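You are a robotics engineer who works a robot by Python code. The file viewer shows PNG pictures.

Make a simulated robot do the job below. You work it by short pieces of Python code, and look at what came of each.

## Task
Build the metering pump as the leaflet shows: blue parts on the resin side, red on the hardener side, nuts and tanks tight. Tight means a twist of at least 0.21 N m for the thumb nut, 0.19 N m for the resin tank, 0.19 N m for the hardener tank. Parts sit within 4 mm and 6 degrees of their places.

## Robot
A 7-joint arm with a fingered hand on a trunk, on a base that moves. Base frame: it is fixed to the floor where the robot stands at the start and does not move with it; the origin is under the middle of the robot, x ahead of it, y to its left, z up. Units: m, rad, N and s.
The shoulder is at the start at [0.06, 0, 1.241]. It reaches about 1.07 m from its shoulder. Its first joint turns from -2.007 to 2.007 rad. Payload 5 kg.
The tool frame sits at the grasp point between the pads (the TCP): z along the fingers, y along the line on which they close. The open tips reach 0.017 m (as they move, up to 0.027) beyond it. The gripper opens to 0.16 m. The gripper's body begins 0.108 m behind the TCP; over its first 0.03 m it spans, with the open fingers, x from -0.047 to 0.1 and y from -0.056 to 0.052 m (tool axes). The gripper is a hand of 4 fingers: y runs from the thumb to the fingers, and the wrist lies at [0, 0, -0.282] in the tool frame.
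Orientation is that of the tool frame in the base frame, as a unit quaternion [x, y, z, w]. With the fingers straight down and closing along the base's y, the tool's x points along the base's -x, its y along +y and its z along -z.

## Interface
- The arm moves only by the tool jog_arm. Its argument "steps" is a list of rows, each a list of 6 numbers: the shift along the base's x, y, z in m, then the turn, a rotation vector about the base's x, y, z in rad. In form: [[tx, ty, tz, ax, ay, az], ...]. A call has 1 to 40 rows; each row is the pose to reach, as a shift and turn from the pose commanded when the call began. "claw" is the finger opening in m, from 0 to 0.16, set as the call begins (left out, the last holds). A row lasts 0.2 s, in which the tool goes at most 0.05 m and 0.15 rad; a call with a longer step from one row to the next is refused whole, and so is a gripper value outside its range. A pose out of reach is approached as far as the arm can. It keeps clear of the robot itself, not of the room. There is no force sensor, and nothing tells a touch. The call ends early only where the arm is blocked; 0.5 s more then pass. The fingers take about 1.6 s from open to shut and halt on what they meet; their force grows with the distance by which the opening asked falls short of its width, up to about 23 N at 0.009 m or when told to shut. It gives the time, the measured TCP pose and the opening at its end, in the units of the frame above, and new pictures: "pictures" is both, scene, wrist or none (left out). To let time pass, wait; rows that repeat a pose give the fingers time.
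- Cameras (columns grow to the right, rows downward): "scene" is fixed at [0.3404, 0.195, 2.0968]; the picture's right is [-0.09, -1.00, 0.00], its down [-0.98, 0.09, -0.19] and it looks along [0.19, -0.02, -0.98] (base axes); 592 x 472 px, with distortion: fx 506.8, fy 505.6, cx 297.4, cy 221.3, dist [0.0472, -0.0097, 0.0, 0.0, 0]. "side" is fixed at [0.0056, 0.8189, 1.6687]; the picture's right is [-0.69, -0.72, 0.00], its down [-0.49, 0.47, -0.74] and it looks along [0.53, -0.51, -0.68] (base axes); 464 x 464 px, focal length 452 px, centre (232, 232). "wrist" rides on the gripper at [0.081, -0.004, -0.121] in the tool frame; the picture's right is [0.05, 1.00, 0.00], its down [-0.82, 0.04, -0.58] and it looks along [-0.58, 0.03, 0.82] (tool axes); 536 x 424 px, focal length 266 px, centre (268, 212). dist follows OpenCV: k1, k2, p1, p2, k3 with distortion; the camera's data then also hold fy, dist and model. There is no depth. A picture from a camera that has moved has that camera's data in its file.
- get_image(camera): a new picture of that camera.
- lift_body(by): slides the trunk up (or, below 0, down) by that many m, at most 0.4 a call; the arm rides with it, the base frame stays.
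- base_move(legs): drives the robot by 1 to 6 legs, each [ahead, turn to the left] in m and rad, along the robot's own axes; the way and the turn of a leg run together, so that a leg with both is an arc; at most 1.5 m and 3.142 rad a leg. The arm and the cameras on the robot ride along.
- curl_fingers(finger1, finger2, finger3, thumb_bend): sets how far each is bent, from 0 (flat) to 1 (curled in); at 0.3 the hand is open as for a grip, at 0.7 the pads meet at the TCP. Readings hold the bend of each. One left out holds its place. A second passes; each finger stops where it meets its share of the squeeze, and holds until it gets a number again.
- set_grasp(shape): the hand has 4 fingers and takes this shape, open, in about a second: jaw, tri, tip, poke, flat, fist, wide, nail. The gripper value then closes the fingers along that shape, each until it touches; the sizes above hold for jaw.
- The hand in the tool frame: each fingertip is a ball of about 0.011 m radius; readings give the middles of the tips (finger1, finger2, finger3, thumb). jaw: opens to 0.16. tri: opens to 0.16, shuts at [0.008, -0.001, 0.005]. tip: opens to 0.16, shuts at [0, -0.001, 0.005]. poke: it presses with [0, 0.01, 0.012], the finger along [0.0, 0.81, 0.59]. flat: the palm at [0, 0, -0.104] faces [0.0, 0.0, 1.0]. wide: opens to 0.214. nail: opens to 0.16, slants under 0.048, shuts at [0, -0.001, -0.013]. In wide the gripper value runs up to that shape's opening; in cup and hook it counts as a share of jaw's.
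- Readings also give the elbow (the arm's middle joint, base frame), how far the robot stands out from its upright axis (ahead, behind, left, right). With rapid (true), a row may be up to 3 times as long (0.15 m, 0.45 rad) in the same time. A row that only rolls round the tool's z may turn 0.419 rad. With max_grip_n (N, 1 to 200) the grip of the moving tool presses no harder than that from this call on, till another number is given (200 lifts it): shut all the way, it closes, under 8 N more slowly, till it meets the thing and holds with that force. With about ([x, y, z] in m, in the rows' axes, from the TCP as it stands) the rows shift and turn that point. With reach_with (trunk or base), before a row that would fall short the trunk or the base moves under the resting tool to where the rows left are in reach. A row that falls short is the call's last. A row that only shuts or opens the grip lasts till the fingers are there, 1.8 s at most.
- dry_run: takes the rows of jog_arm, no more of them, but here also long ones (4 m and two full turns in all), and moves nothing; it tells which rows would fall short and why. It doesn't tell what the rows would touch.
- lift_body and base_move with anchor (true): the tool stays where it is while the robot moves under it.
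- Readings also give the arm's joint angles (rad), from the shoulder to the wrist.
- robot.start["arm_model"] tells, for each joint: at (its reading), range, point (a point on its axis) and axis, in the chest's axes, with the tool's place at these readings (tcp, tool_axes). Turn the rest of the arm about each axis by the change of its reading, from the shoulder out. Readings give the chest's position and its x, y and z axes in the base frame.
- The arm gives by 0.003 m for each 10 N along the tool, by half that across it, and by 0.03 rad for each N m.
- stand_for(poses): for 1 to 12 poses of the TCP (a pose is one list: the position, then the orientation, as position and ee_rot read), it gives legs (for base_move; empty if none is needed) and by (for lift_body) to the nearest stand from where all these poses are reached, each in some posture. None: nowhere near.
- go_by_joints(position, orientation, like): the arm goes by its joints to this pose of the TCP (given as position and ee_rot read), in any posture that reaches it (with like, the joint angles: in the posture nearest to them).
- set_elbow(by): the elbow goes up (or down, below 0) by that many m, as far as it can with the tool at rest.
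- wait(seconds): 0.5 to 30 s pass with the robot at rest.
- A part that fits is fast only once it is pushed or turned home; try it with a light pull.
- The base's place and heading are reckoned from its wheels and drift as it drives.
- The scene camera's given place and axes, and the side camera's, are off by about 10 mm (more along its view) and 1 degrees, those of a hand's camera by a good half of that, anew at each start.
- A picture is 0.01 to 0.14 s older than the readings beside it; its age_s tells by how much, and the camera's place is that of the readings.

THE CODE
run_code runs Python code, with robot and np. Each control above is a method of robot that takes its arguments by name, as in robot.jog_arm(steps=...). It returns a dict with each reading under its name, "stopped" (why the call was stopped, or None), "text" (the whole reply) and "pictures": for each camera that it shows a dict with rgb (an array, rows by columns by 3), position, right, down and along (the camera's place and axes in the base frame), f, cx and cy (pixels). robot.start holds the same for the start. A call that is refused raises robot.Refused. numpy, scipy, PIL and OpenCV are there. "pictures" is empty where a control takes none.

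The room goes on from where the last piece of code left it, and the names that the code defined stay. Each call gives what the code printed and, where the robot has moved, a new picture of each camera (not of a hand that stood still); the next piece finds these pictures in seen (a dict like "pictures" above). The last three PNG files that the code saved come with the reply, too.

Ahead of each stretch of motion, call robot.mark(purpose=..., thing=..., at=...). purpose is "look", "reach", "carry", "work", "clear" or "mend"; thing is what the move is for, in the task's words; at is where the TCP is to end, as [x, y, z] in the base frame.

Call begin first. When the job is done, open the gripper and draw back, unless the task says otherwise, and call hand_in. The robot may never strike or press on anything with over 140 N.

Request:
begin()

```text
The code runs in /workdir/runs/start0.
clock: 0.0
position: [0.5171, -0.1694, 1.1844]
ee_rot: [0.0, 1.0, 0.0, 0.0]
width: 0.1599
shape: jaw
bend: [0.3, 0.3, 0.3, 0.3]
fingertips: [[0.0301, 0.0897, 0.007], [-0.0001, 0.0895, 0.007], [-0.0296, 0.09, 0.0069], [-0.0002, -0.0917, 0.0043]]
joint angles: [0.131, 0.22, -0.255, 1.833, -0.298, 1.293, -2.34]
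elbow: [0.1793, -0.0248, 1.6107]
trunk travel left (down, up): [-0.85, 0.14]
robot x, y, heading: [0.0037, 0.0008, 0.001]
stands out: [0.584, 0.302, 0.345, 0.345]
chest position: [-0.0003, -0.0001, 1.2409]
chest axes: [[1.0, 0.0, 0.0], [0.0, 1.0, 0.0], [0.0, 0.0, 1.0]]
at 0 s; pictures: scene, wrist, side
```

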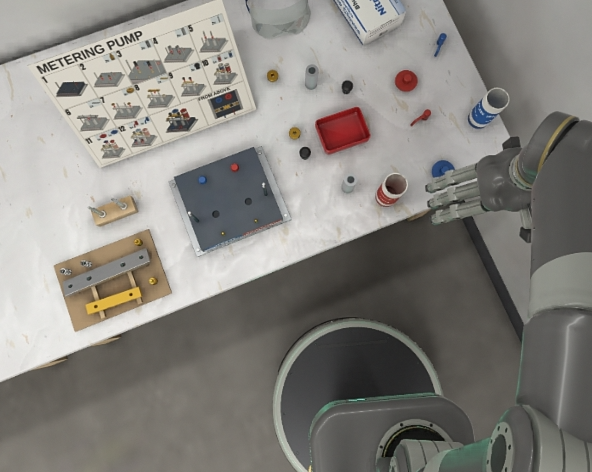

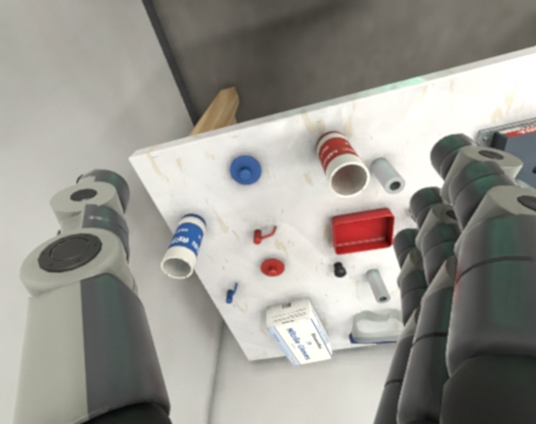

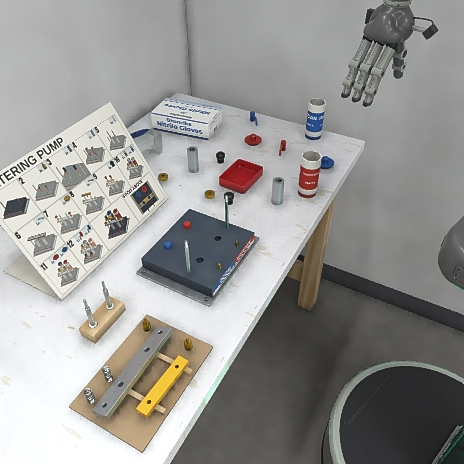

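```python
from PIL import Image
import cv2, os
print(robot.start.keys())
P=robot.start['pictures']
for k,v in P.items():
    print(k,{a:(b if a!='rgb' else b.shape) for a,b in v.items()})
def crop(rgb,box,s,name):
    im=Image.fromarray(rgb).crop(box); im=im.resize((im.width*s,im.height*s),Image.LANCZOS); im.save(name)
crop(P['scene']['rgb'],(20,0,270,175),5,'a.png')
crop(P['side']['rgb'],(0,95,175,305),6,'b.png')
crop(P['scene']['rgb'],(40,130,310,340),5,'c.png')
print(robot.start['arm_model'])
```

```text
dict_keys(['stopped', 'text', 'clock', 'position', 'ee_rot', 'width', 'shape', 'bend', 'fingertips', 'joint angles', 'elbow', 'trunk travel left (down, up)', 'robot x, y, heading', 'stands out', 'chest position', 'chest axes', 'pictures', 'arm_model'])
scene {'position': array([0.3404, 0.195 , 2.0968]), 'right': array([-0.087 , -0.9962,  0.    ]), 'down': array([-0.9784,  0.0855, -0.1884]), 'along': array([ 0.1876, -0.0164, -0.9821]), 'f': 506.8, 'cx': 297.4, 'cy': 221.3, 'fy': 505.6, 'dist': array([ 0.0472, -0.0097,  0.    ,  0.    ,  0.    ]), 'model': 'radial', 'age_s': 0.031, 'rgb': (472, 592, 3)}
wrist {'position': array([ 0.4364, -0.1743,  1.3059]), 'right': array([-0.0503,  0.9988,  0.0015]), 'down': array([0.8156, 0.0402, 0.5771]), 'along': array([ 0.5764,  0.0302, -0.8166]), 'f': 266.0, 'cx': 268.0, 'cy': 212.0, 'age_s': 0.024, 'rgb': (424, 536, 3)}
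side {'position': array([0.0056, 0.8189, 1.6687]), 'right': array([-0.6917, -0.7222,  0.    ]), 'down': array([-0.4883,  0.4677, -0.7367]), 'along': array([ 0.532 , -0.5096, -0.6762]), 'f': 452.5, 'cx': 232.0, 'cy': 232.0, 'age_s': 0.032, 'rgb': (464, 464, 3)}
{'at': [0.13125, 0.21939, -0.25552, 1.83242, -0.29915, 1.29294, -2.34084], 'range': [[-1.95477, 1.95477], [-0.31416, 2.70526], [-2.56563, 2.56563], [0.03491, 2.56563], [-2.86234, 2.86234], [-2.86234, 2.86234], [-3.00197, 3.00197]], 'point': [[0.06, 0.0, -0.0999], [0.0599, 0.0, 0.0001], [0.085, -0.0033, 0.1134], [0.1791, -0.0259, 0.3694], [0.2993, -0.0753, 0.3471], [0.5176, -0.17, 0.2253], [0.5176, -0.17, 0.1553]], 'axis': [[0.0, 0.0, -1.0], [0.1309, 0.9914, 0.0], [0.2157, -0.0285, 0.976], [0.3713, 0.9269, -0.055], [0.8166, -0.3541, -0.4558], [0.6029, 0.6216, -0.5001], [0.0, 0.0, -1.0]], 'slides': [False, False, False, False, False, False, False], 'tcp': [0.5176, -0.17, -0.0564], 'tool_axes': [[-1.0, 0.0002, 0.0], [0.0002, 1.0, 0.0], [0.0, 0.0, -1.0]]}
at 0 s; pictures: a.png, b.png, c.png
```

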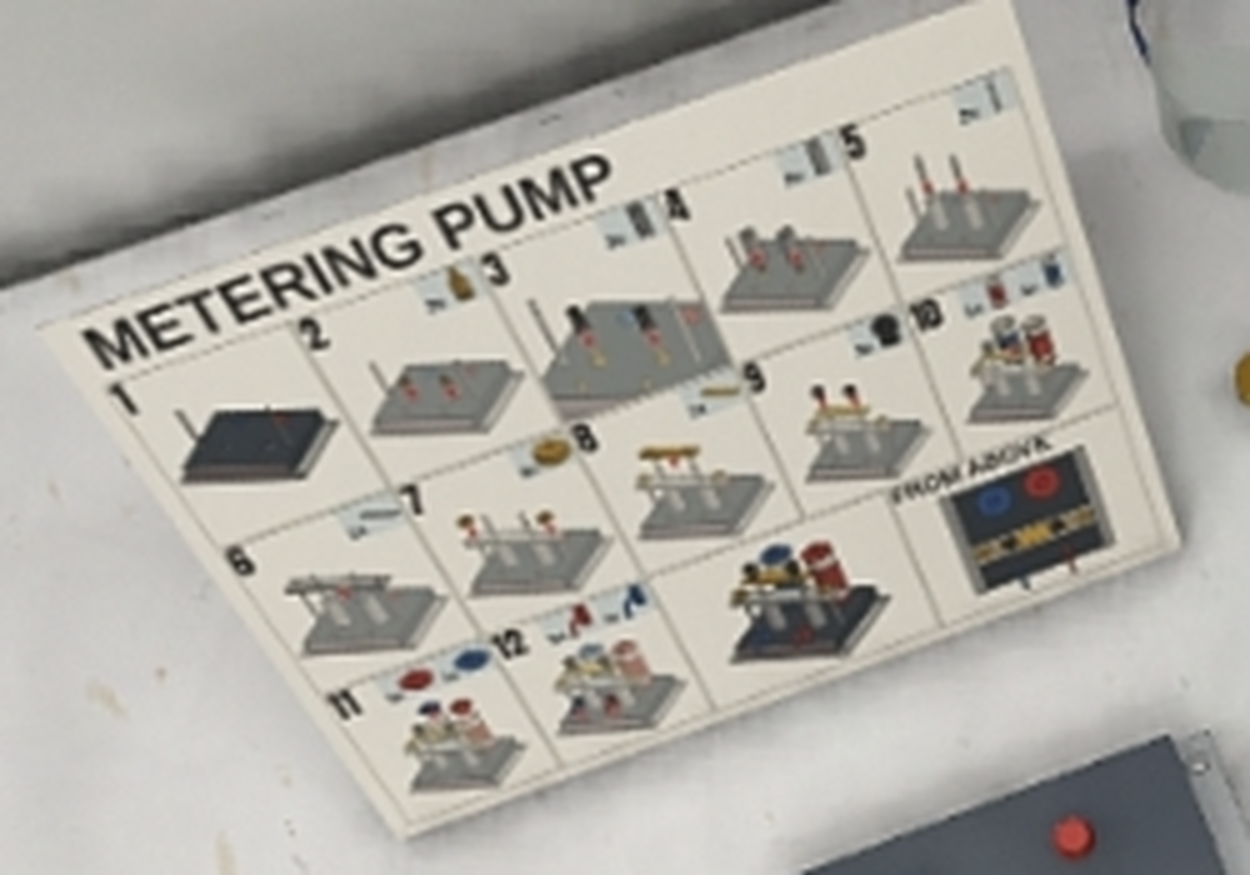

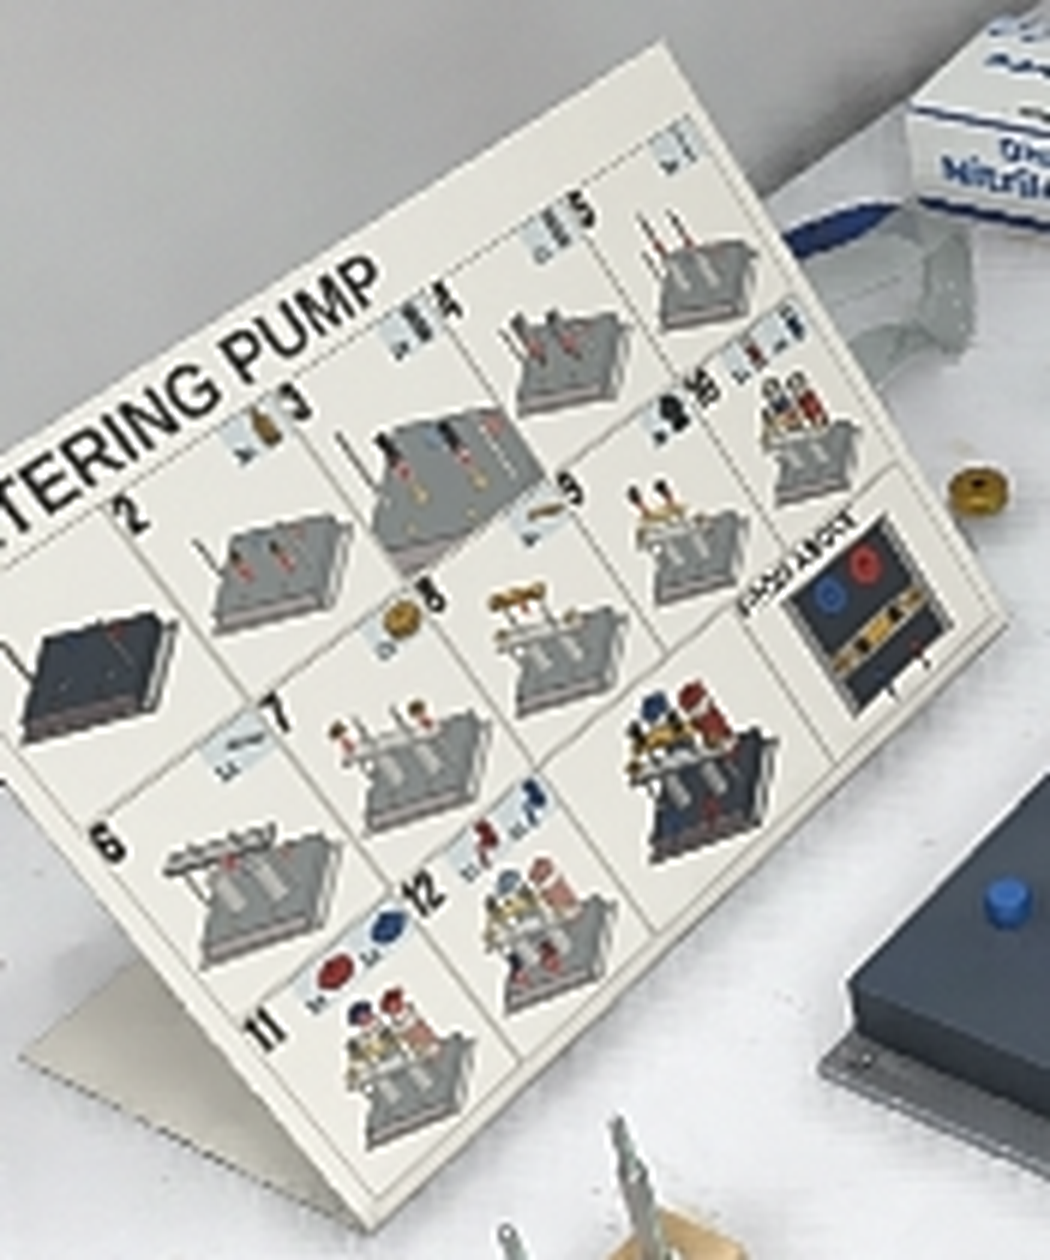

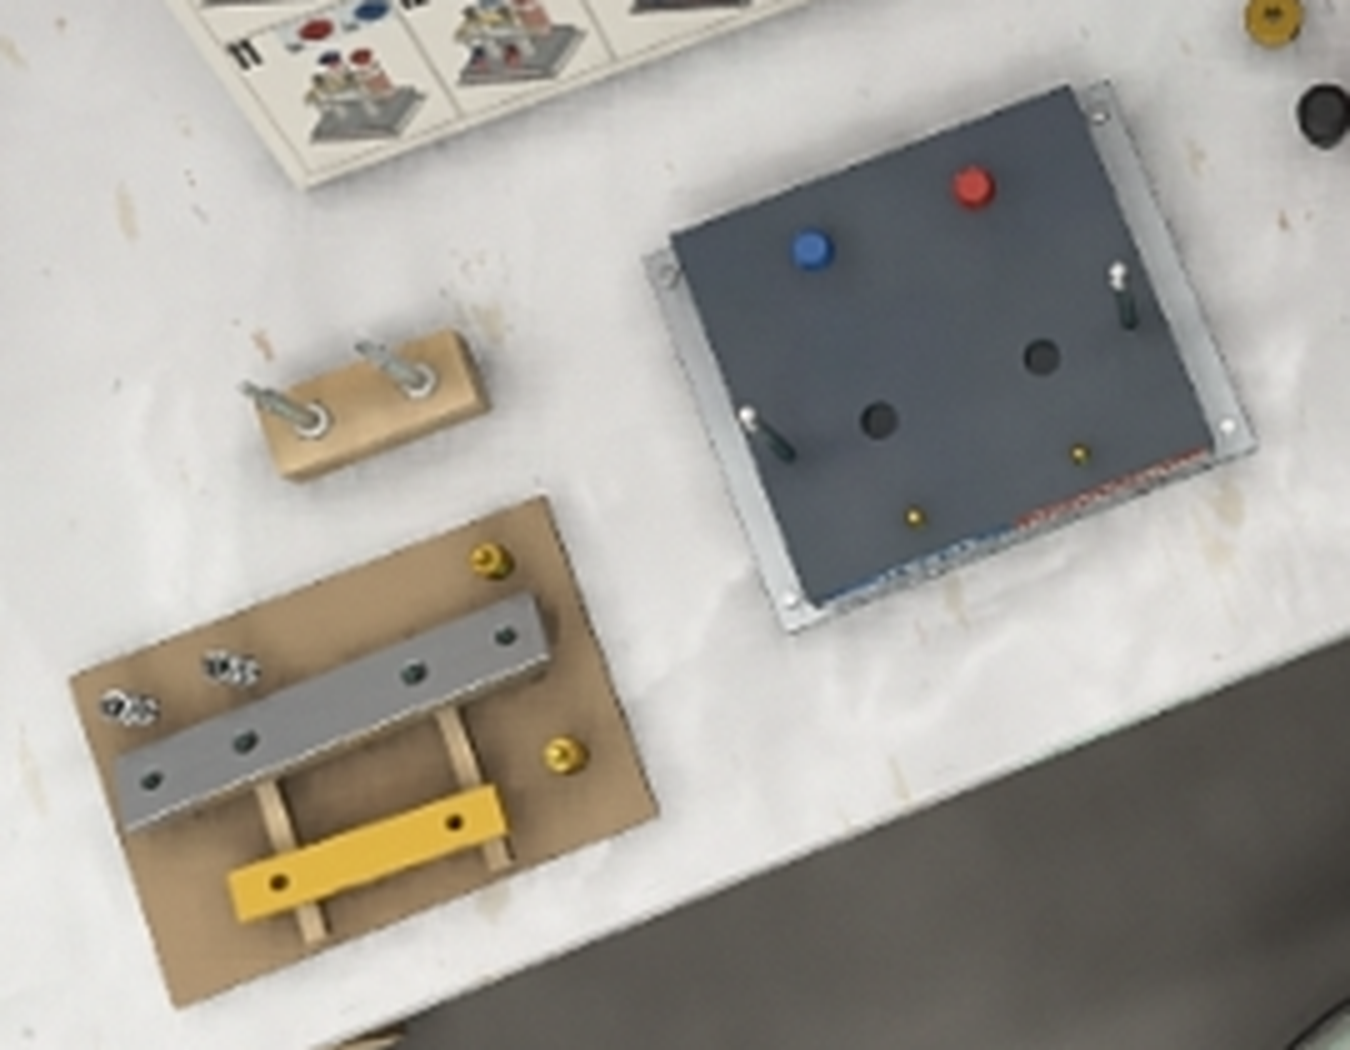

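```python
crop(P['scene']['rgb'],(250,10,530,230),5,'a.png')
crop(P['side']['rgb'],(140,85,350,245),7,'b.png')
crop(P['side']['rgb'],(60,190,270,460),5,'c.png')
```

```text
at 0 s; pictures: a.png, b.png, c.png
```

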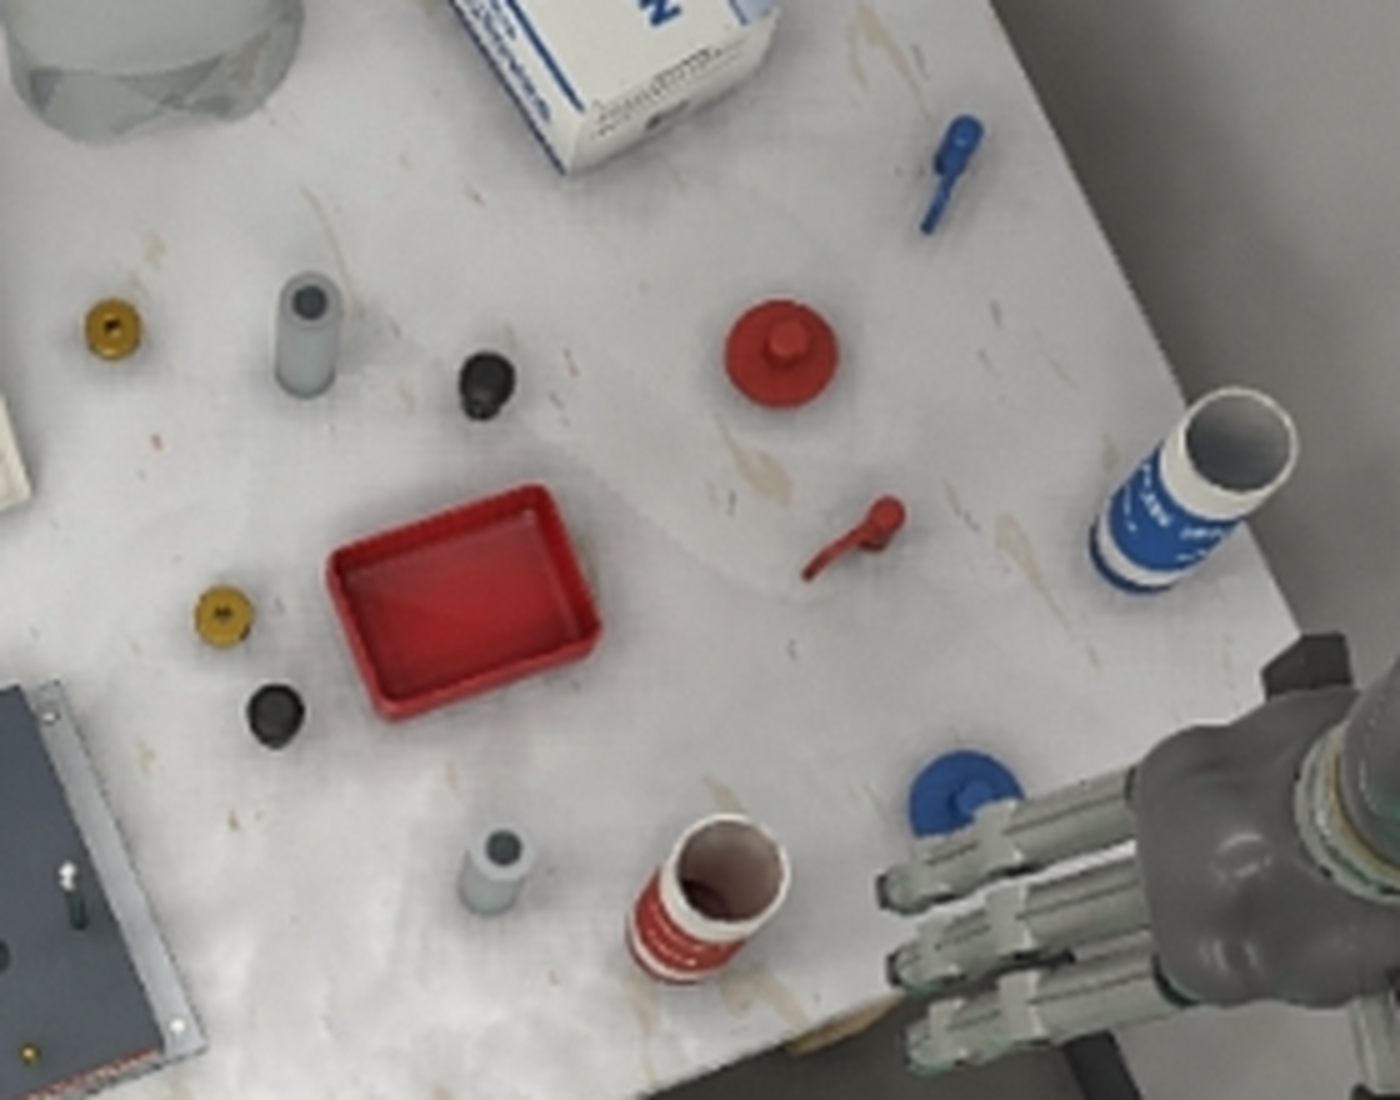

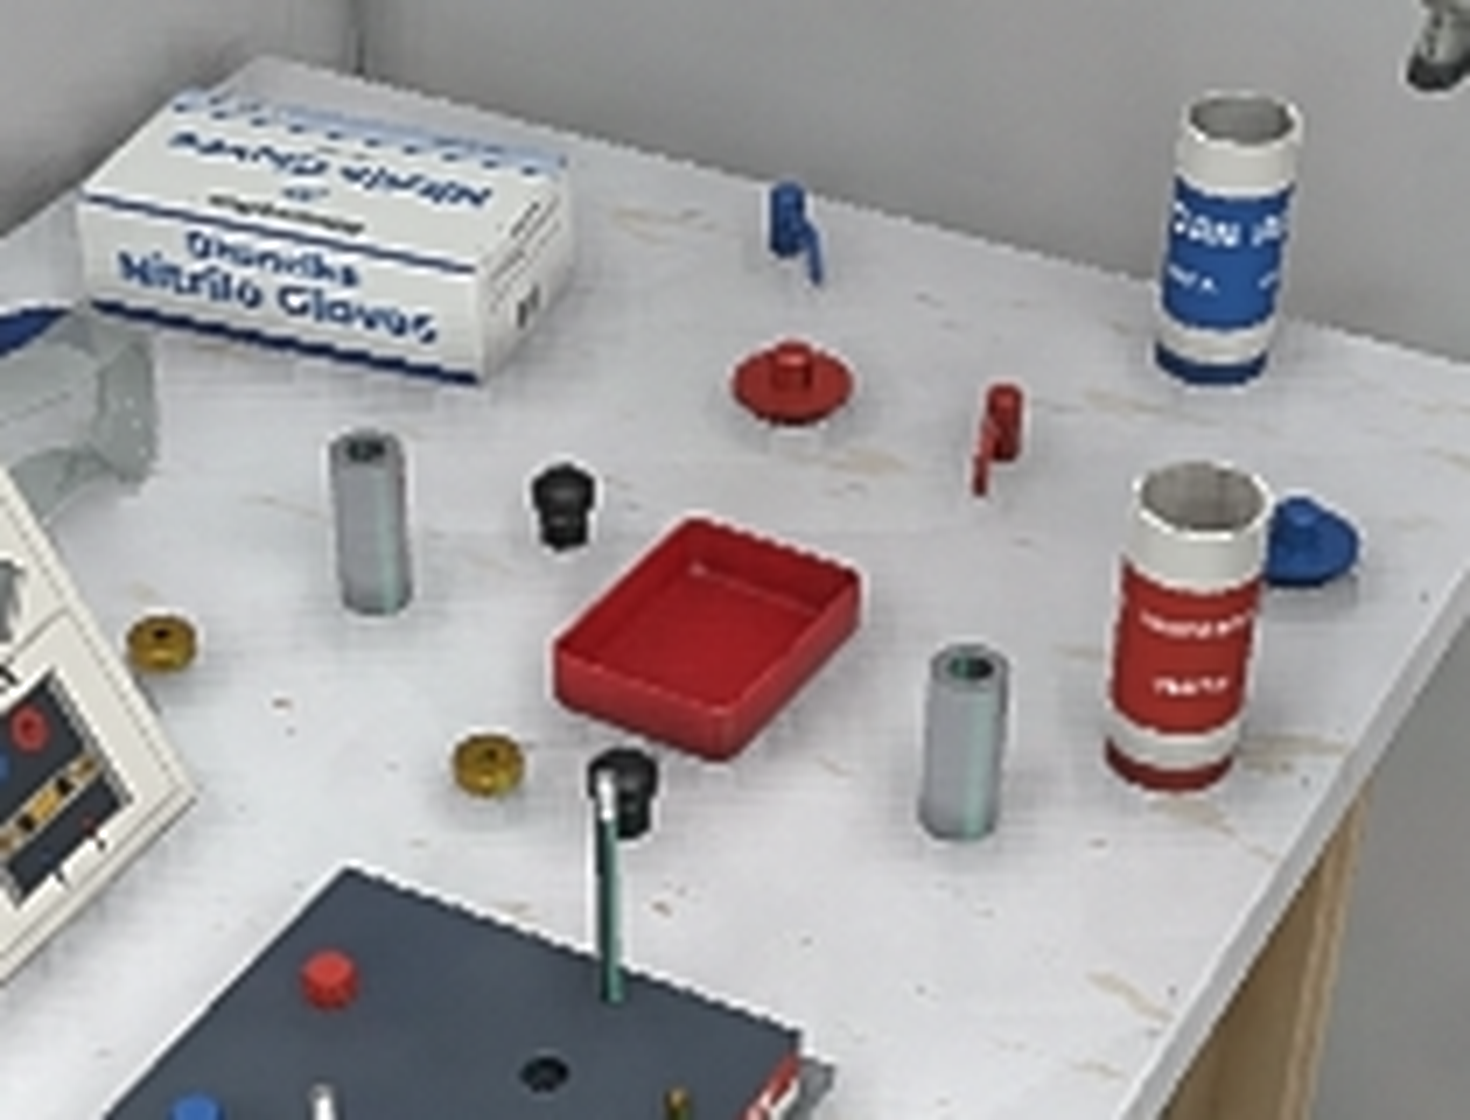

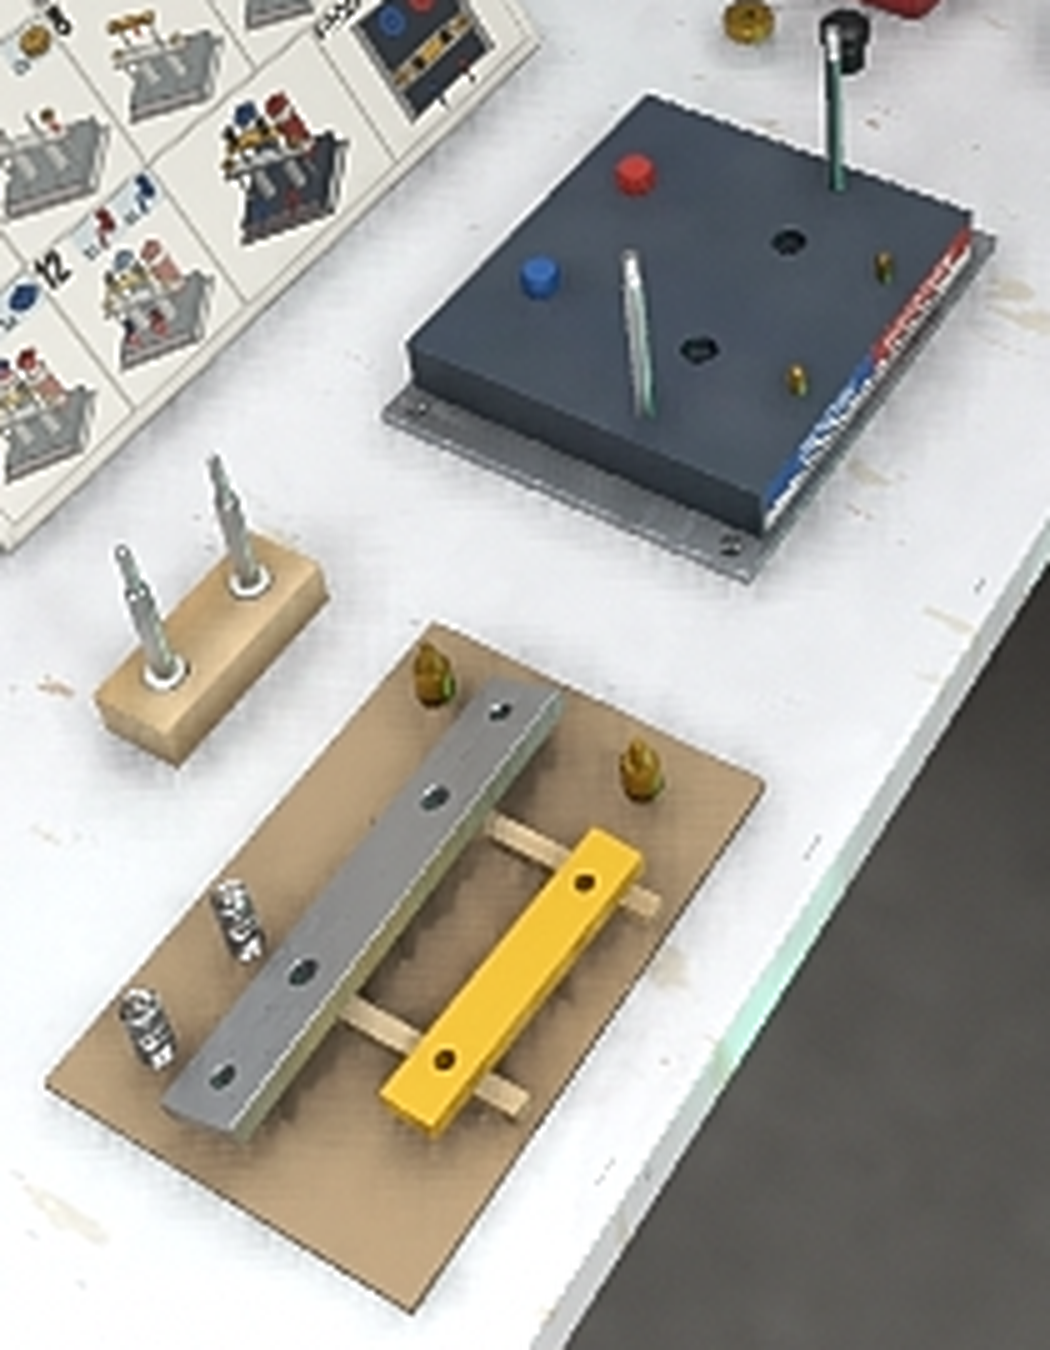

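```python
from scipy.spatial.transform import Rotation as Rot
from scipy.optimize import least_squares
np.set_printoptions(precision=4,suppress=True,linewidth=160)
def camR(c): 
    M=np.array([c['right'],c['down'],c['along']]); U,_,Vt=np.linalg.svd(M); return U@Vt
def proj(c,X):
    X=np.atleast_2d(X); q=(X-c['position'])@camR(c).T
    x=q[:,0]/q[:,2]; y=q[:,1]/q[:,2]
    if 'dist' in c:
        r2=x*x+y*y; k=1+c['dist'][0]*r2+c['dist'][1]*r2*r2; x=x*k;y=y*k
    return np.c_[c['f']*x+c['cx'],c.get('fy',c['f'])*y+c['cy']].squeeze()
def ray(c,uv):
    x=(uv[0]-c['cx'])/c['f']; y=(uv[1]-c['cy'])/c.get('fy',c['f'])
    if 'dist' in c:
        x0,y0=x,y
        for _ in range(10):
            r2=x*x+y*y; k=1+c['dist'][0]*r2+c['dist'][1]*r2*r2; x=x0/k;y=y0/k
    d=camR(c).T@np.array([x,y,1.]); return d/np.linalg.norm(d)
def onz(c,uv,z):
    d=ray(c,uv); return c['position']+d*(z-c['position'][2])/d[2]
def tri(obs):
    A=np.zeros((3,3));b=np.zeros(3)
    for c,uv in obs:
        d=ray(c,uv);M=np.eye(3)-np.outer(d,d);A+=M;b+=M@c['position']
    X=np.linalg.solve(A,b)
    return X,[np.round(proj(c,X)-uv,1) for c,uv in obs]
# crop px -> image px (pixel centres at integers)
def cp(box,s,u,v): return np.array([box[0]+u/s-0.5,box[1]+v/s-0.5])
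sa=lambda u,v:cp((250,10),5,u,v); sc=lambda u,v:cp((40,130),5,u,v)
db=lambda u,v:cp((140,85),7,u,v); dc=lambda u,v:cp((60,190),5,u,v)
F0={
'holeB':(sc(878,420),dc(700,349)),'holeR':(sc(1041,357),dc(789,241)),
'studB':(sc(812,247),dc(540,270)),'studR':(sc(973,186),dc(635,168)),
'rodBtop':(sc(748,414),dc(629,256)),'rodRtop':(sc(1118,271),dc(833,30)),
'nipB':(sc(914,516),dc(796,370)),'nipR':(sc(1080,453),dc(884,258)),
'cBL':(sc(671,236),dc(408,343)),'cBR':(sc(1069,86),dc(648,94)),'cFL':(sc(815,603),dc(762,497)),'cFR':(sc(1213,447),dc(972,213)),
'br1':(sc(151,780),dc(222,1075)),'br2':(sc(245,741),dc(303,971)),'br3':(sc(413,673),dc(433,797)),'br4':(sc(506,636),dc(500,711)),
'yk1':(sc(279,882),dc(444,1059)),'yk2':(sc(455,822),dc(584,882)),
'card1':(sc(69,679),dc(45,1085)),'card2':(sc(545,494),dc(436,622)),'card3':(sc(660,815),dc(766,783)),'card4':(sc(177,1008),dc(414,1313)),
'v1':(sc(485,556),dc(428,648)),'v2':(sc(560,754),dc(638,740)),
'sp1':(sc(115,703),dc(140,1000)),'sp2':(sc(217,664),dc(229,890)),
'p1':(sc(246,387),dc(122,550)),'p2':(sc(363,346),dc(214,460)),
'nut1':(sa(113,326),db(161,634)),'nut2':(sa(224,613),db(489,755)),
'cyl1':(sa(310,301),db(366,449)),'cyl2':(sa(504,846),db(969,665)),
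'kn1':(sa(487,377),db(563,480)),'kn2':(sa(276,710),db(622,765)),
'lidR':(sa(787,338),db(793,351)),'lidB':(sa(972,797),db(1303,507)),
'spoR':(sa(887,512),db(1005,392)),'spoB':(sa(966,131),db(788,190)),
'tankB':(sa(1240,441),db(1243,118)),'tankR':(sa(732,868),db(1204,497)),
}
for k,(a,b) in F0.items():
    X,e=tri([(P['scene'],a),(P['side'],b)]); print(k,X,e)
crop(P['wrist']['rgb'],(120,80,536,380),3,'a.png')
```

```text
holeB [0.5987 0.366  0.9038] [array([1.9, 2.2]), array([-2.9, -0.9])]
holeR [0.6231 0.2863 0.9048] [array([1.7, 2.1]), array([-2.5, -0.8])]
studB [0.6855 0.3916 0.9119] [array([1.9, 2. ]), array([-2.6, -0.8])]
studR [0.709  0.3125 0.9141] [array([1.7, 1.9]), array([-2.4, -0.8])]
rodBtop [0.586  0.4091 1.0009] [array([1.8, 1.9]), array([-2.6, -0.8])]
rodRtop [0.6359 0.2421 1.005 ] [array([1.6, 1.9]), array([-2.3, -0.7])]
nipB [0.5484 0.3502 0.9161] [array([1.8, 2.2]), array([-2.8, -0.9])]
nipR [0.5719 0.2704 0.9178] [array([1.6, 2.1]), array([-2.5, -0.7])]
cBL [0.7001 0.461  0.9002] [array([2.1, 2.1]), array([-2.8, -0.9])]
cBR [0.759  0.2631 0.9045] [array([1.7, 1.9]), array([-2.2, -0.7])]
cFL [0.5141 0.4021 0.8982] [array([1.7, 2.1]), array([-2.8, -0.8])]
cFR [0.572  0.2081 0.9072] [array([1.4, 1.8]), array([-2.1, -0.6])]
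br1 [0.4594 0.7187 0.8798] [array([2.5, 2.3]), array([-4.2, -1.2])]
br2 [0.4735 0.6745 0.8808] [array([2.5, 2.4]), array([-4.2, -1.2])]
br3 [0.4987 0.5949 0.8846] [array([2.2, 2.3]), array([-3.6, -1.1])]
br4 [0.5126 0.5507 0.8853] [array([2.1, 2.2]), array([-3.4, -1. ])]
yk1 [0.4054 0.6577 0.8859] [array([2.4, 2.5]), array([-4.2, -1.3])]
yk2 [0.4258 0.576  0.8873] [array([2.2, 2.5]), array([-3.8, -1.2])]
card1 [0.5139 0.7661 0.8589] [array([2.7, 2.3]), array([-4.4, -1.1])]
card2 [0.5839 0.5356 0.8639] [array([2.3, 2.4]), array([-3.5, -1.1])]
card3 [0.4216 0.4861 0.865 ] [array([2.1, 2.6]), array([-3.7, -1.1])]
card4 [0.3515 0.7151 0.8591] [array([2.7, 2.9]), array([-5.1, -1.5])]
v1 [0.551  0.5567 0.896 ] [array([1.9, 2. ]), array([-3. , -0.9])]
v2 [0.4531 0.5237 0.8997] [array([1.8, 2.1]), array([-3.1, -0.9])]
sp1 [0.4952 0.7273 0.8974] [array([2.7, 2.3]), array([-4.3, -1.2])]
sp2 [0.5091 0.6796 0.9005] [array([2.5, 2.2]), array([-3.9, -1.1])]
p1 [0.6262 0.64   0.9647] [array([2.3, 1.9]), array([-3.2, -1. ])]
p2 [0.6412 0.5879 0.9648] [array([2. , 1.8]), array([-2.8, -0.9])]
nut1 [0.9575 0.2026 0.8803] [array([1.5, 1.7]), array([-1.8, -0.7])]
nut2 [0.7967 0.1589 0.8813] [array([1.6, 1.9]), array([-2.1, -0.7])]
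cyl1 [0.9313 0.1052 0.9415] [array([1.4, 1.7]), array([-1.7, -0.6])]
cyl2 [0.6466 0.0401 0.9447] [array([1.5, 1.9]), array([-2. , -0.5])]
kn1 [0.9042 0.017  0.8993] [array([1.3, 1.6]), array([-1.6, -0.5])]
kn2 [0.7385 0.1385 0.8974] [array([1.5, 1.8]), array([-2. , -0.6])]
lidR [ 0.9112 -0.1361  0.8991] [array([1.3, 1.7]), array([-1.6, -0.5])]
lidB [ 0.6606 -0.1947  0.9043] [array([1.7, 2.4]), array([-2.3, -0.5])]
spoR [ 0.8115 -0.1722  0.9052] [array([1.3, 1.8]), array([-1.7, -0.5])]
spoB [ 1.0124 -0.2376  0.9062] [array([1. , 1.3]), array([-1.1, -0.4])]
tankB [ 0.7943 -0.3072  0.9991] [array([1.1, 1.5]), array([-1.3, -0.3])]
tankR [ 0.6139 -0.0539  0.9941] [array([1.5, 2.1]), array([-2.1, -0.5])]
at 0 s; pictures: a.png
```

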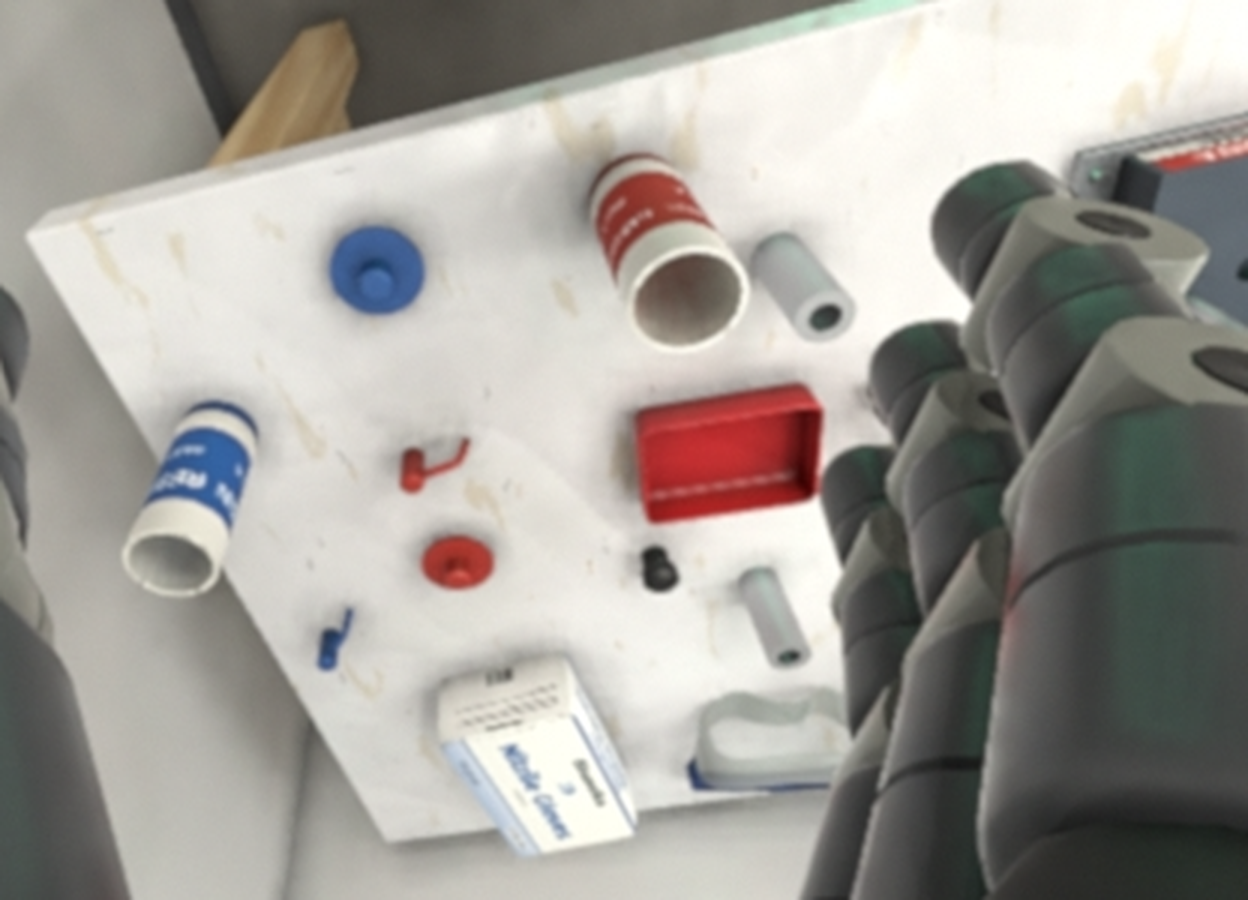

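```python
S=P['scene']
for uv in [(0,381),(100,342),(200,303),(300,264),(420,217)]:
    print('edge',onz(S,uv,0.865))
for uv in [(313,430),(330,405),(380,395),(440,395),(470,410)]:
    print('trunk',[onz(S,uv,z) for z in (0.9,1.0,1.1)])
for uv in [(360,318),(275,400),(443,390)]:
    print('base',[onz(S,uv,z) for z in (0.2,0.3,0.4)])
for uv in [(102,167),(257,109),(29,64),(221,0)]:
    print('leaf',onz(S,uv,0.865))
print(tri([(S,(102,167)),(P['side'],(61.5,300))]), tri([(S,(29,64)),(P['side'],(-40,180))])[0], tri([(S,(221,-1)),(P['side'],(110,101.5))]))
def Ryaw(psi): return Rot.from_euler('z',psi)*Rot.from_quat([0,1,0,0])
def pose(p,psi): return list(p)+list(Ryaw(psi).as_quat())
d=np.radians
ps=[pose((0.495,0.727,0.89),d(-73)),pose((1.012,-0.238,0.89),d(-73)),pose((0.794,-0.307,0.97),d(-73)),pose((0.957,0.203,0.88),d(-73)),pose((0.6,0.366,0.92),d(-73)),pose((0.572,0.27,0.93),d(17)),pose((0.709,0.3125,1.1),d(17))]
print(robot.stand_for(poses=ps))
crop(S['rgb'],(250,280,592,472),4,'a.png'); crop(P['side']['rgb'],(230,150,464,464),4,'b.png'); crop(S['rgb'],(0,280,200,420),5,'c.png')
```

```text
edge [0.2627 0.8865 0.865 ]
edge [0.3282 0.6609 0.865 ]
edge [0.3972 0.4241 0.865 ]
edge [0.4695 0.1774 0.865 ]
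edge [ 0.5602 -0.1284  0.865 ]
trunk [array([0.0966, 0.1817, 0.9   ]), array([0.117 , 0.1828, 1.    ]), array([0.1373, 0.1839, 1.1   ])]
trunk [array([0.1453, 0.1389, 0.9   ]), array([0.1616, 0.1436, 1.    ]), array([0.1779, 0.1483, 1.1   ])]
trunk [array([0.157 , 0.0251, 0.9   ]), array([0.1723, 0.0393, 1.    ]), array([0.1876, 0.0535, 1.1   ])]
trunk [array([ 0.1461, -0.1083,  0.9   ]), array([ 0.1624, -0.083 ,  1.    ]), array([ 0.1786, -0.0576,  1.1   ])]
trunk [array([ 0.1096, -0.1696,  0.9   ]), array([ 0.1289, -0.1391,  1.    ]), array([ 0.1482, -0.1087,  1.1   ])]
base [array([ 0.3222, -0.0339,  0.2   ]), array([ 0.3232, -0.0218,  0.3   ]), array([ 0.3241, -0.0097,  0.4   ])]
base [array([0.0647, 0.2989, 0.2   ]), array([0.0793, 0.2934, 0.3   ]), array([0.0938, 0.2879, 0.4   ])]
base [array([ 0.0484, -0.2988,  0.2   ]), array([ 0.0638, -0.2727,  0.3   ]), array([ 0.0792, -0.2467,  0.4   ])]
leaf [0.7569 0.6506 0.865 ]
leaf [0.8792 0.2525 0.865 ]
leaf [1.0501 0.8303 0.865 ]
leaf [1.1952 0.3254 0.865 ]
(array([0.7554, 0.6493, 0.8554]), [array([2. , 1.7]), array([-2.7, -0.8])]) [0.9004 0.6983 1.1351] (array([1.0119, 0.2952, 1.1282]), [array([1.1, 1.2]), array([-1.2, -0.5])])
{'stopped': None, 'text': 'legs: [[0.375, 0.0]]\nby: 0.0', 'legs': [[0.375, 0.0]], 'by': 0.0, 'pictures': {}}
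at 0 s; pictures: scene, wrist, side, a.png, b.png, c.png
```

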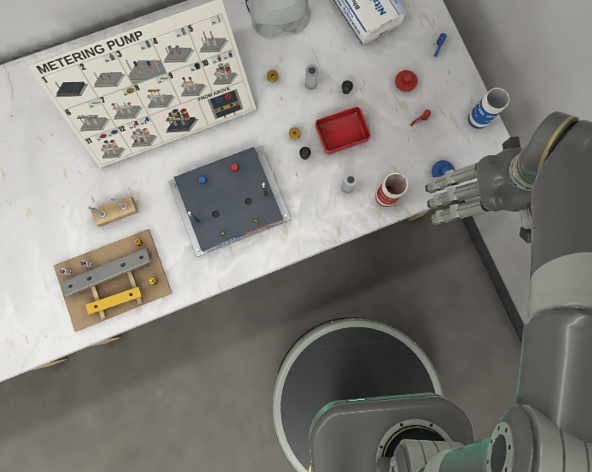

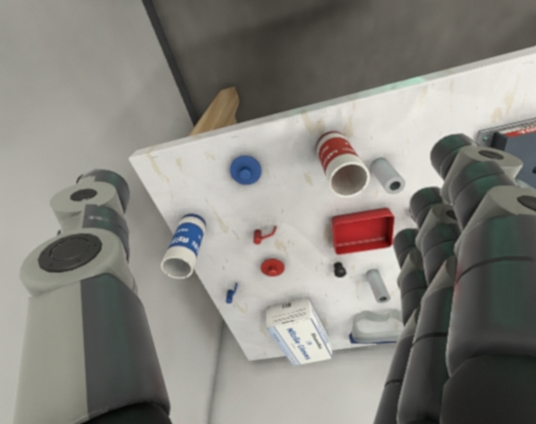

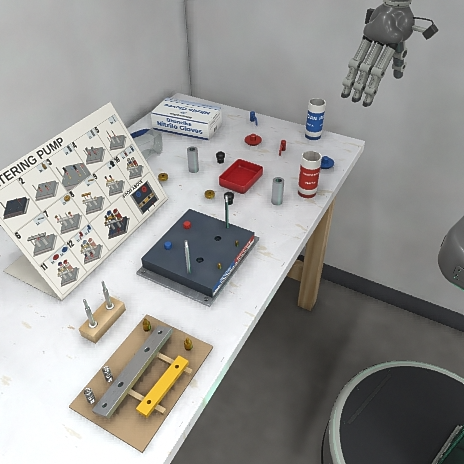

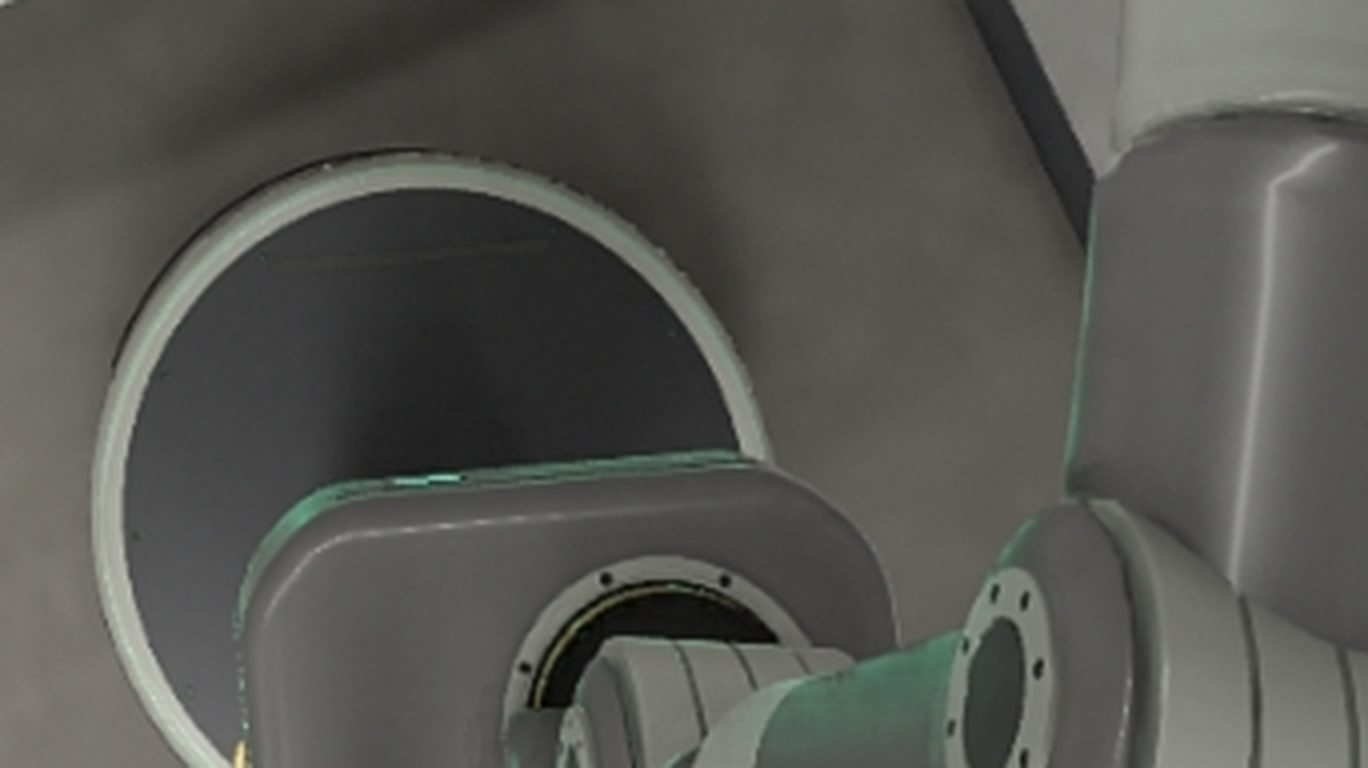

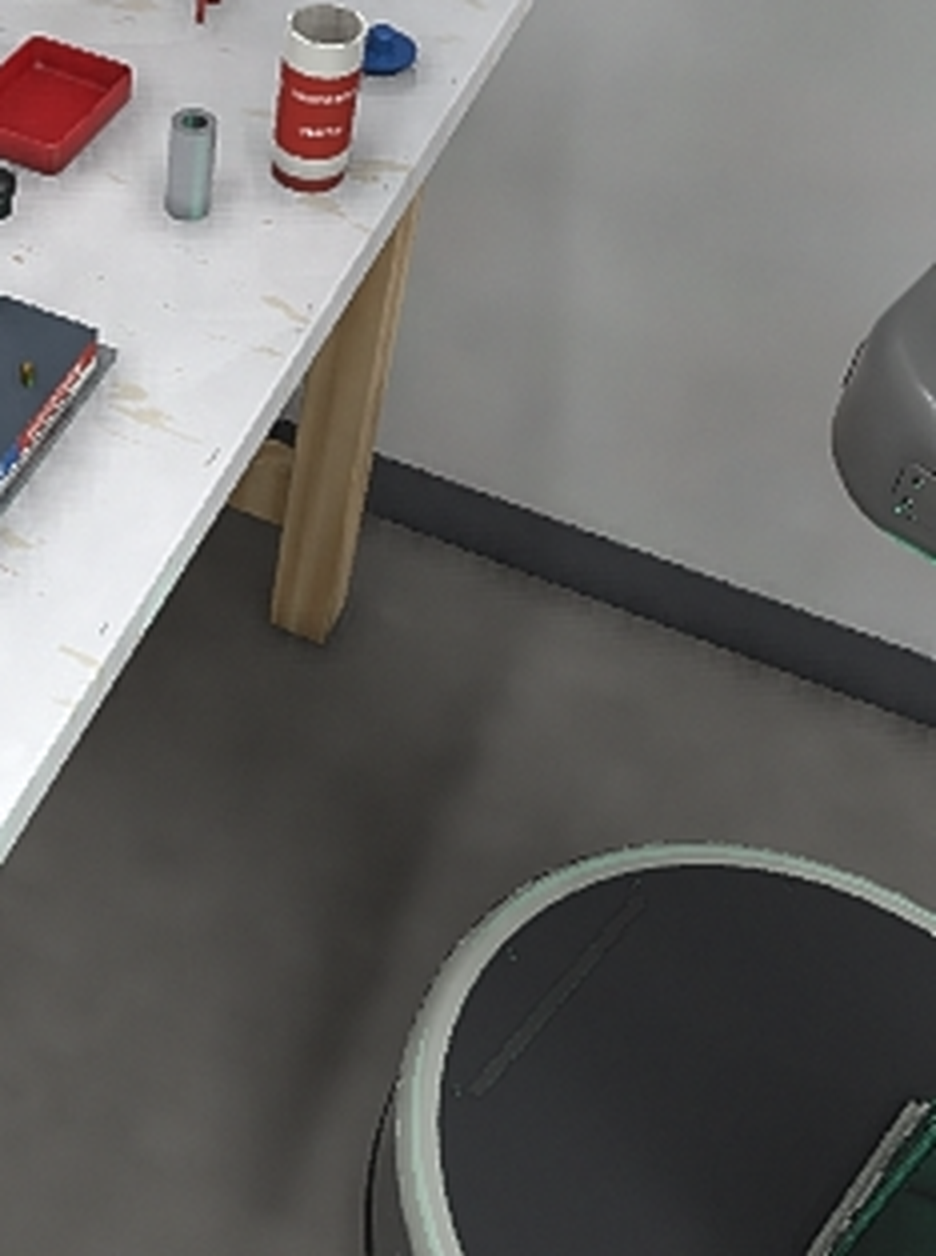

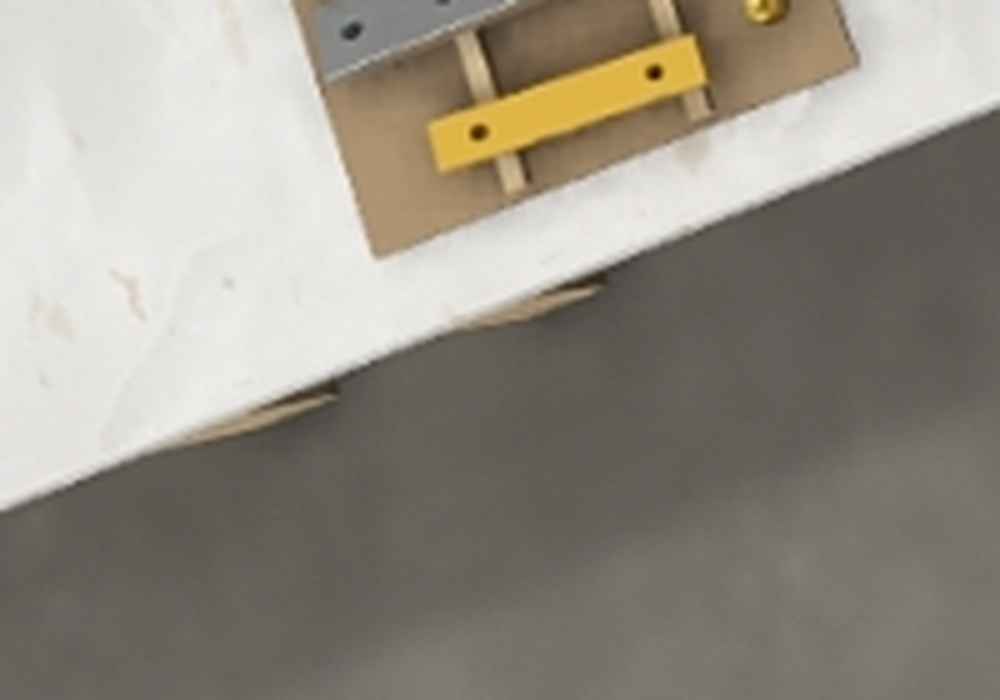

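```python
D=P['side']
print('leg',onz(D,(300,306),0),onz(D,(311,310),0),onz(D,(316,300),0),'left legs',onz(S,(66,358),0),onz(S,(120,337),0))
print('wall',onz(D,(322,278),0),onz(D,(463,331),0))
AM=robot.start['arm_model']
q0=np.array(AM['at']);PT=np.array(AM['point']);AX=np.array(AM['axis']);AX/=np.linalg.norm(AX,axis=1)[:,None];RG=np.array(AM['range'])
T0=np.array(AM['tcp']);R0=np.array(AM['tool_axes']).T
def fk(q):
    R=np.eye(3);t=np.zeros(3);pts=[]
    for i in range(7):
        Ri=Rot.from_rotvec(AX[i]*(q[i]-q0[i])).as_matrix()
        pts.append(R@PT[i]+t)
        t=t+R@(PT[i]-Ri@PT[i]);R=R@Ri
    return R@T0+t,R@R0,np.array(pts)
def ik(p,R,qs,chest=np.array([0,0,1.241]),h=0.0):
    Rh=Rot.from_euler('z',h).as_matrix()
    pl=Rh.T@(np.array(p)-chest);Rl=Rh.T@R.as_matrix()
    def f(q):
        a,b,_=fk(q);return np.r_[a-pl,0.3*Rot.from_matrix(b@Rl.T).as_rotvec(),0.002*q[2],0.0002*(q-qs)]
    s=least_squares(f,np.clip(qs,RG[:,0]+1e-3,RG[:,1]-1e-3),bounds=(RG[:,0],RG[:,1]));return s.x,np.linalg.norm(s.fun[:6])
L=0.275;th=0.288
ch=np.array([L*np.sin(th)/th,L*(1-np.cos(th))/th,1.241]);print(ch)
for nm,p in dict(sp1=(0.495,0.727,0.89),v2=(0.453,0.524,0.88),spoB=(1.012,-0.238,0.89),tankB=(0.794,-0.307,0.97),nut1=(0.957,0.203,0.88),cyl1=(0.931,0.105,0.93),hole=(0.6,0.366,0.92),nip=(0.572,0.27,0.93),rod=(0.636,0.242,1.0),lid=(0.709,0.3125,1.1)).items():
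    for psi in (-73.5,16.5):
        q,e=ik(p,Ryaw(d(psi)),np.array([0,0.3,0,1.8,-0.3,1.3,-1.0]),ch,th);print(nm,psi,q.round(2),round(e,4))
```

```text
leg [ 0.735  -0.3156  0.    ] [ 0.6852 -0.3343  0.    ] [ 0.7059 -0.397   0.    ] left legs [0.2705 1.1207 0.    ] [0.3316 0.909  0.    ]
wall [ 0.7717 -0.5268  0.    ] [ 0.1492 -0.7274  0.    ]
[0.2712 0.0393 1.241 ]
sp1 -73.5 [-1.04  1.08 -0.    1.17 -0.27  1.04  0.76] 0.0
sp1 16.5 [-1.04  1.08  0.    1.17 -0.29  1.04 -0.81] 0.0
v2 -73.5 [-1.03  0.73 -0.01  1.99 -0.1   0.49  0.88] 0.0
v2 16.5 [-1.02  0.73  0.01  1.99 -0.14  0.49 -0.66] 0.0
spoB -73.5 [ 0.69  1.25 -0.    0.82 -0.35  1.26 -1.05] 0.0
spoB 16.5 [ 0.7   1.25  0.    0.82 -0.35  1.26 -2.61] 0.0
tankB -73.5 [ 0.95  0.73 -0.    1.64 -0.23  0.91 -1.19] 0.0
tankB 16.5 [ 0.95  0.73  0.01  1.64 -0.24  0.91 -2.76] 0.0
nut1 -73.5 [ 0.06  0.99 -0.    1.39 -0.23  0.89 -0.3 ] 0.0
nut1 16.5 [ 0.06  0.99  0.01  1.39 -0.24  0.89 -1.86] 0.0
cyl1 -73.5 [ 0.2   0.82 -0.    1.58 -0.22  0.86 -0.44] 0.0
cyl1 16.5 [ 0.21  0.82  0.01  1.58 -0.23  0.86 -2.  ] 0.0
hole -73.5 [-0.57  0.54 -0.01  2.23 -0.1   0.43  0.44] 0.0
hole 16.5 [-0.56  0.54  0.01  2.23 -0.12  0.43 -1.11] 0.0
nip -73.5 [-0.44  0.4  -0.01  2.49 -0.06  0.29  0.34] 0.0
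nip 16.5 [-0.42  0.4   0.01  2.49 -0.09  0.29 -1.2 ] 0.0
rod -73.5 [-0.26  0.25 -0.    2.39 -0.15  0.59  0.1 ] 0.0
rod 16.5 [-0.25  0.25  0.01  2.39 -0.15  0.59 -1.46] 0.0
lid -73.5 [-0.31  0.25 -0.    2.03 -0.27  1.01  0.03] 0.0
lid 16.5 [-0.3   0.25  0.    2.03 -0.27  1.01 -1.54] 0.0
at 0 s; pictures: none, as the robot has not moved
```

```python
import pickle
LOG=[]
def keep(r,tag,cams=('scene','side','wrist')):
    pics=dict(r.get('pictures',{}))
    for c in cams:
        if c not in pics:
            g=robot.get_image(camera=c); pics[c]=g['pictures'][c]
    e=dict(tag=tag,pos=np.array(r['position']),quat=np.array(r['ee_rot']),pics=pics,r={k:v for k,v in r.items() if k!='pictures'})
    LOG.append(e); print('#',len(LOG)-1,tag,'pos',e['pos'],'w',r.get('width'),'stopped',r['stopped']); return e
keep(robot.start,'start')
robot.mark(purpose='reach',thing='brass valve',at=[0.453,0.524,0.89])
r=robot.base_move(legs=[[0.27,0.288]])
print(r['text'])
e=keep(r,'after base')
print({k:v for k,v in e['pics']['wrist'].items() if k!='rgb'})
```

```text
# 0 start pos [ 0.5171 -0.1694  1.1844] w 0.1599 stopped None
clock: 2.4
position: [0.8155, 0.0168, 1.1857]
ee_rot: [-0.138, 0.99, 0.0, 0.0]
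width: 0.1599
shape: jaw
bend: [0.3, 0.3, 0.3, 0.3]
fingertips: [[0.0298, 0.0905, 0.0054], [0.0001, 0.0898, 0.0068], [-0.0298, 0.0899, 0.0058], [-0.0002, -0.0917, 0.0043]]
joint angles: [0.131, 0.218, -0.255, 1.833, -0.3, 1.293, -2.34]
elbow: [0.4485, 0.0657, 1.6071]
trunk travel left (down, up): [-0.85, 0.14]
robot x, y, heading: [0.2708, 0.039, 0.275]
stands out: [0.584, 0.302, 0.345, 0.345]
chest position: [0.271, 0.0384, 1.2413]
chest axes: [[0.9618, 0.2739, 0.0003], [-0.2739, 0.9618, 0.0], [-0.0003, -0.0001, 1.0]]
# 1 after base pos [0.8155 0.0168 1.1857] w 0.1599 stopped None
{'position': array([ 0.7385, -0.0102,  1.3057]), 'right': array([-0.323 ,  0.9464, -0.0011]), 'down': array([0.7721, 0.2641, 0.5781]), 'along': array([ 0.5474,  0.1859, -0.816 ]), 'f': 266.0, 'cx': 268.0, 'cy': 212.0, 'age_s': 0.028}
at 2 s; pictures: scene, wrist, side
```

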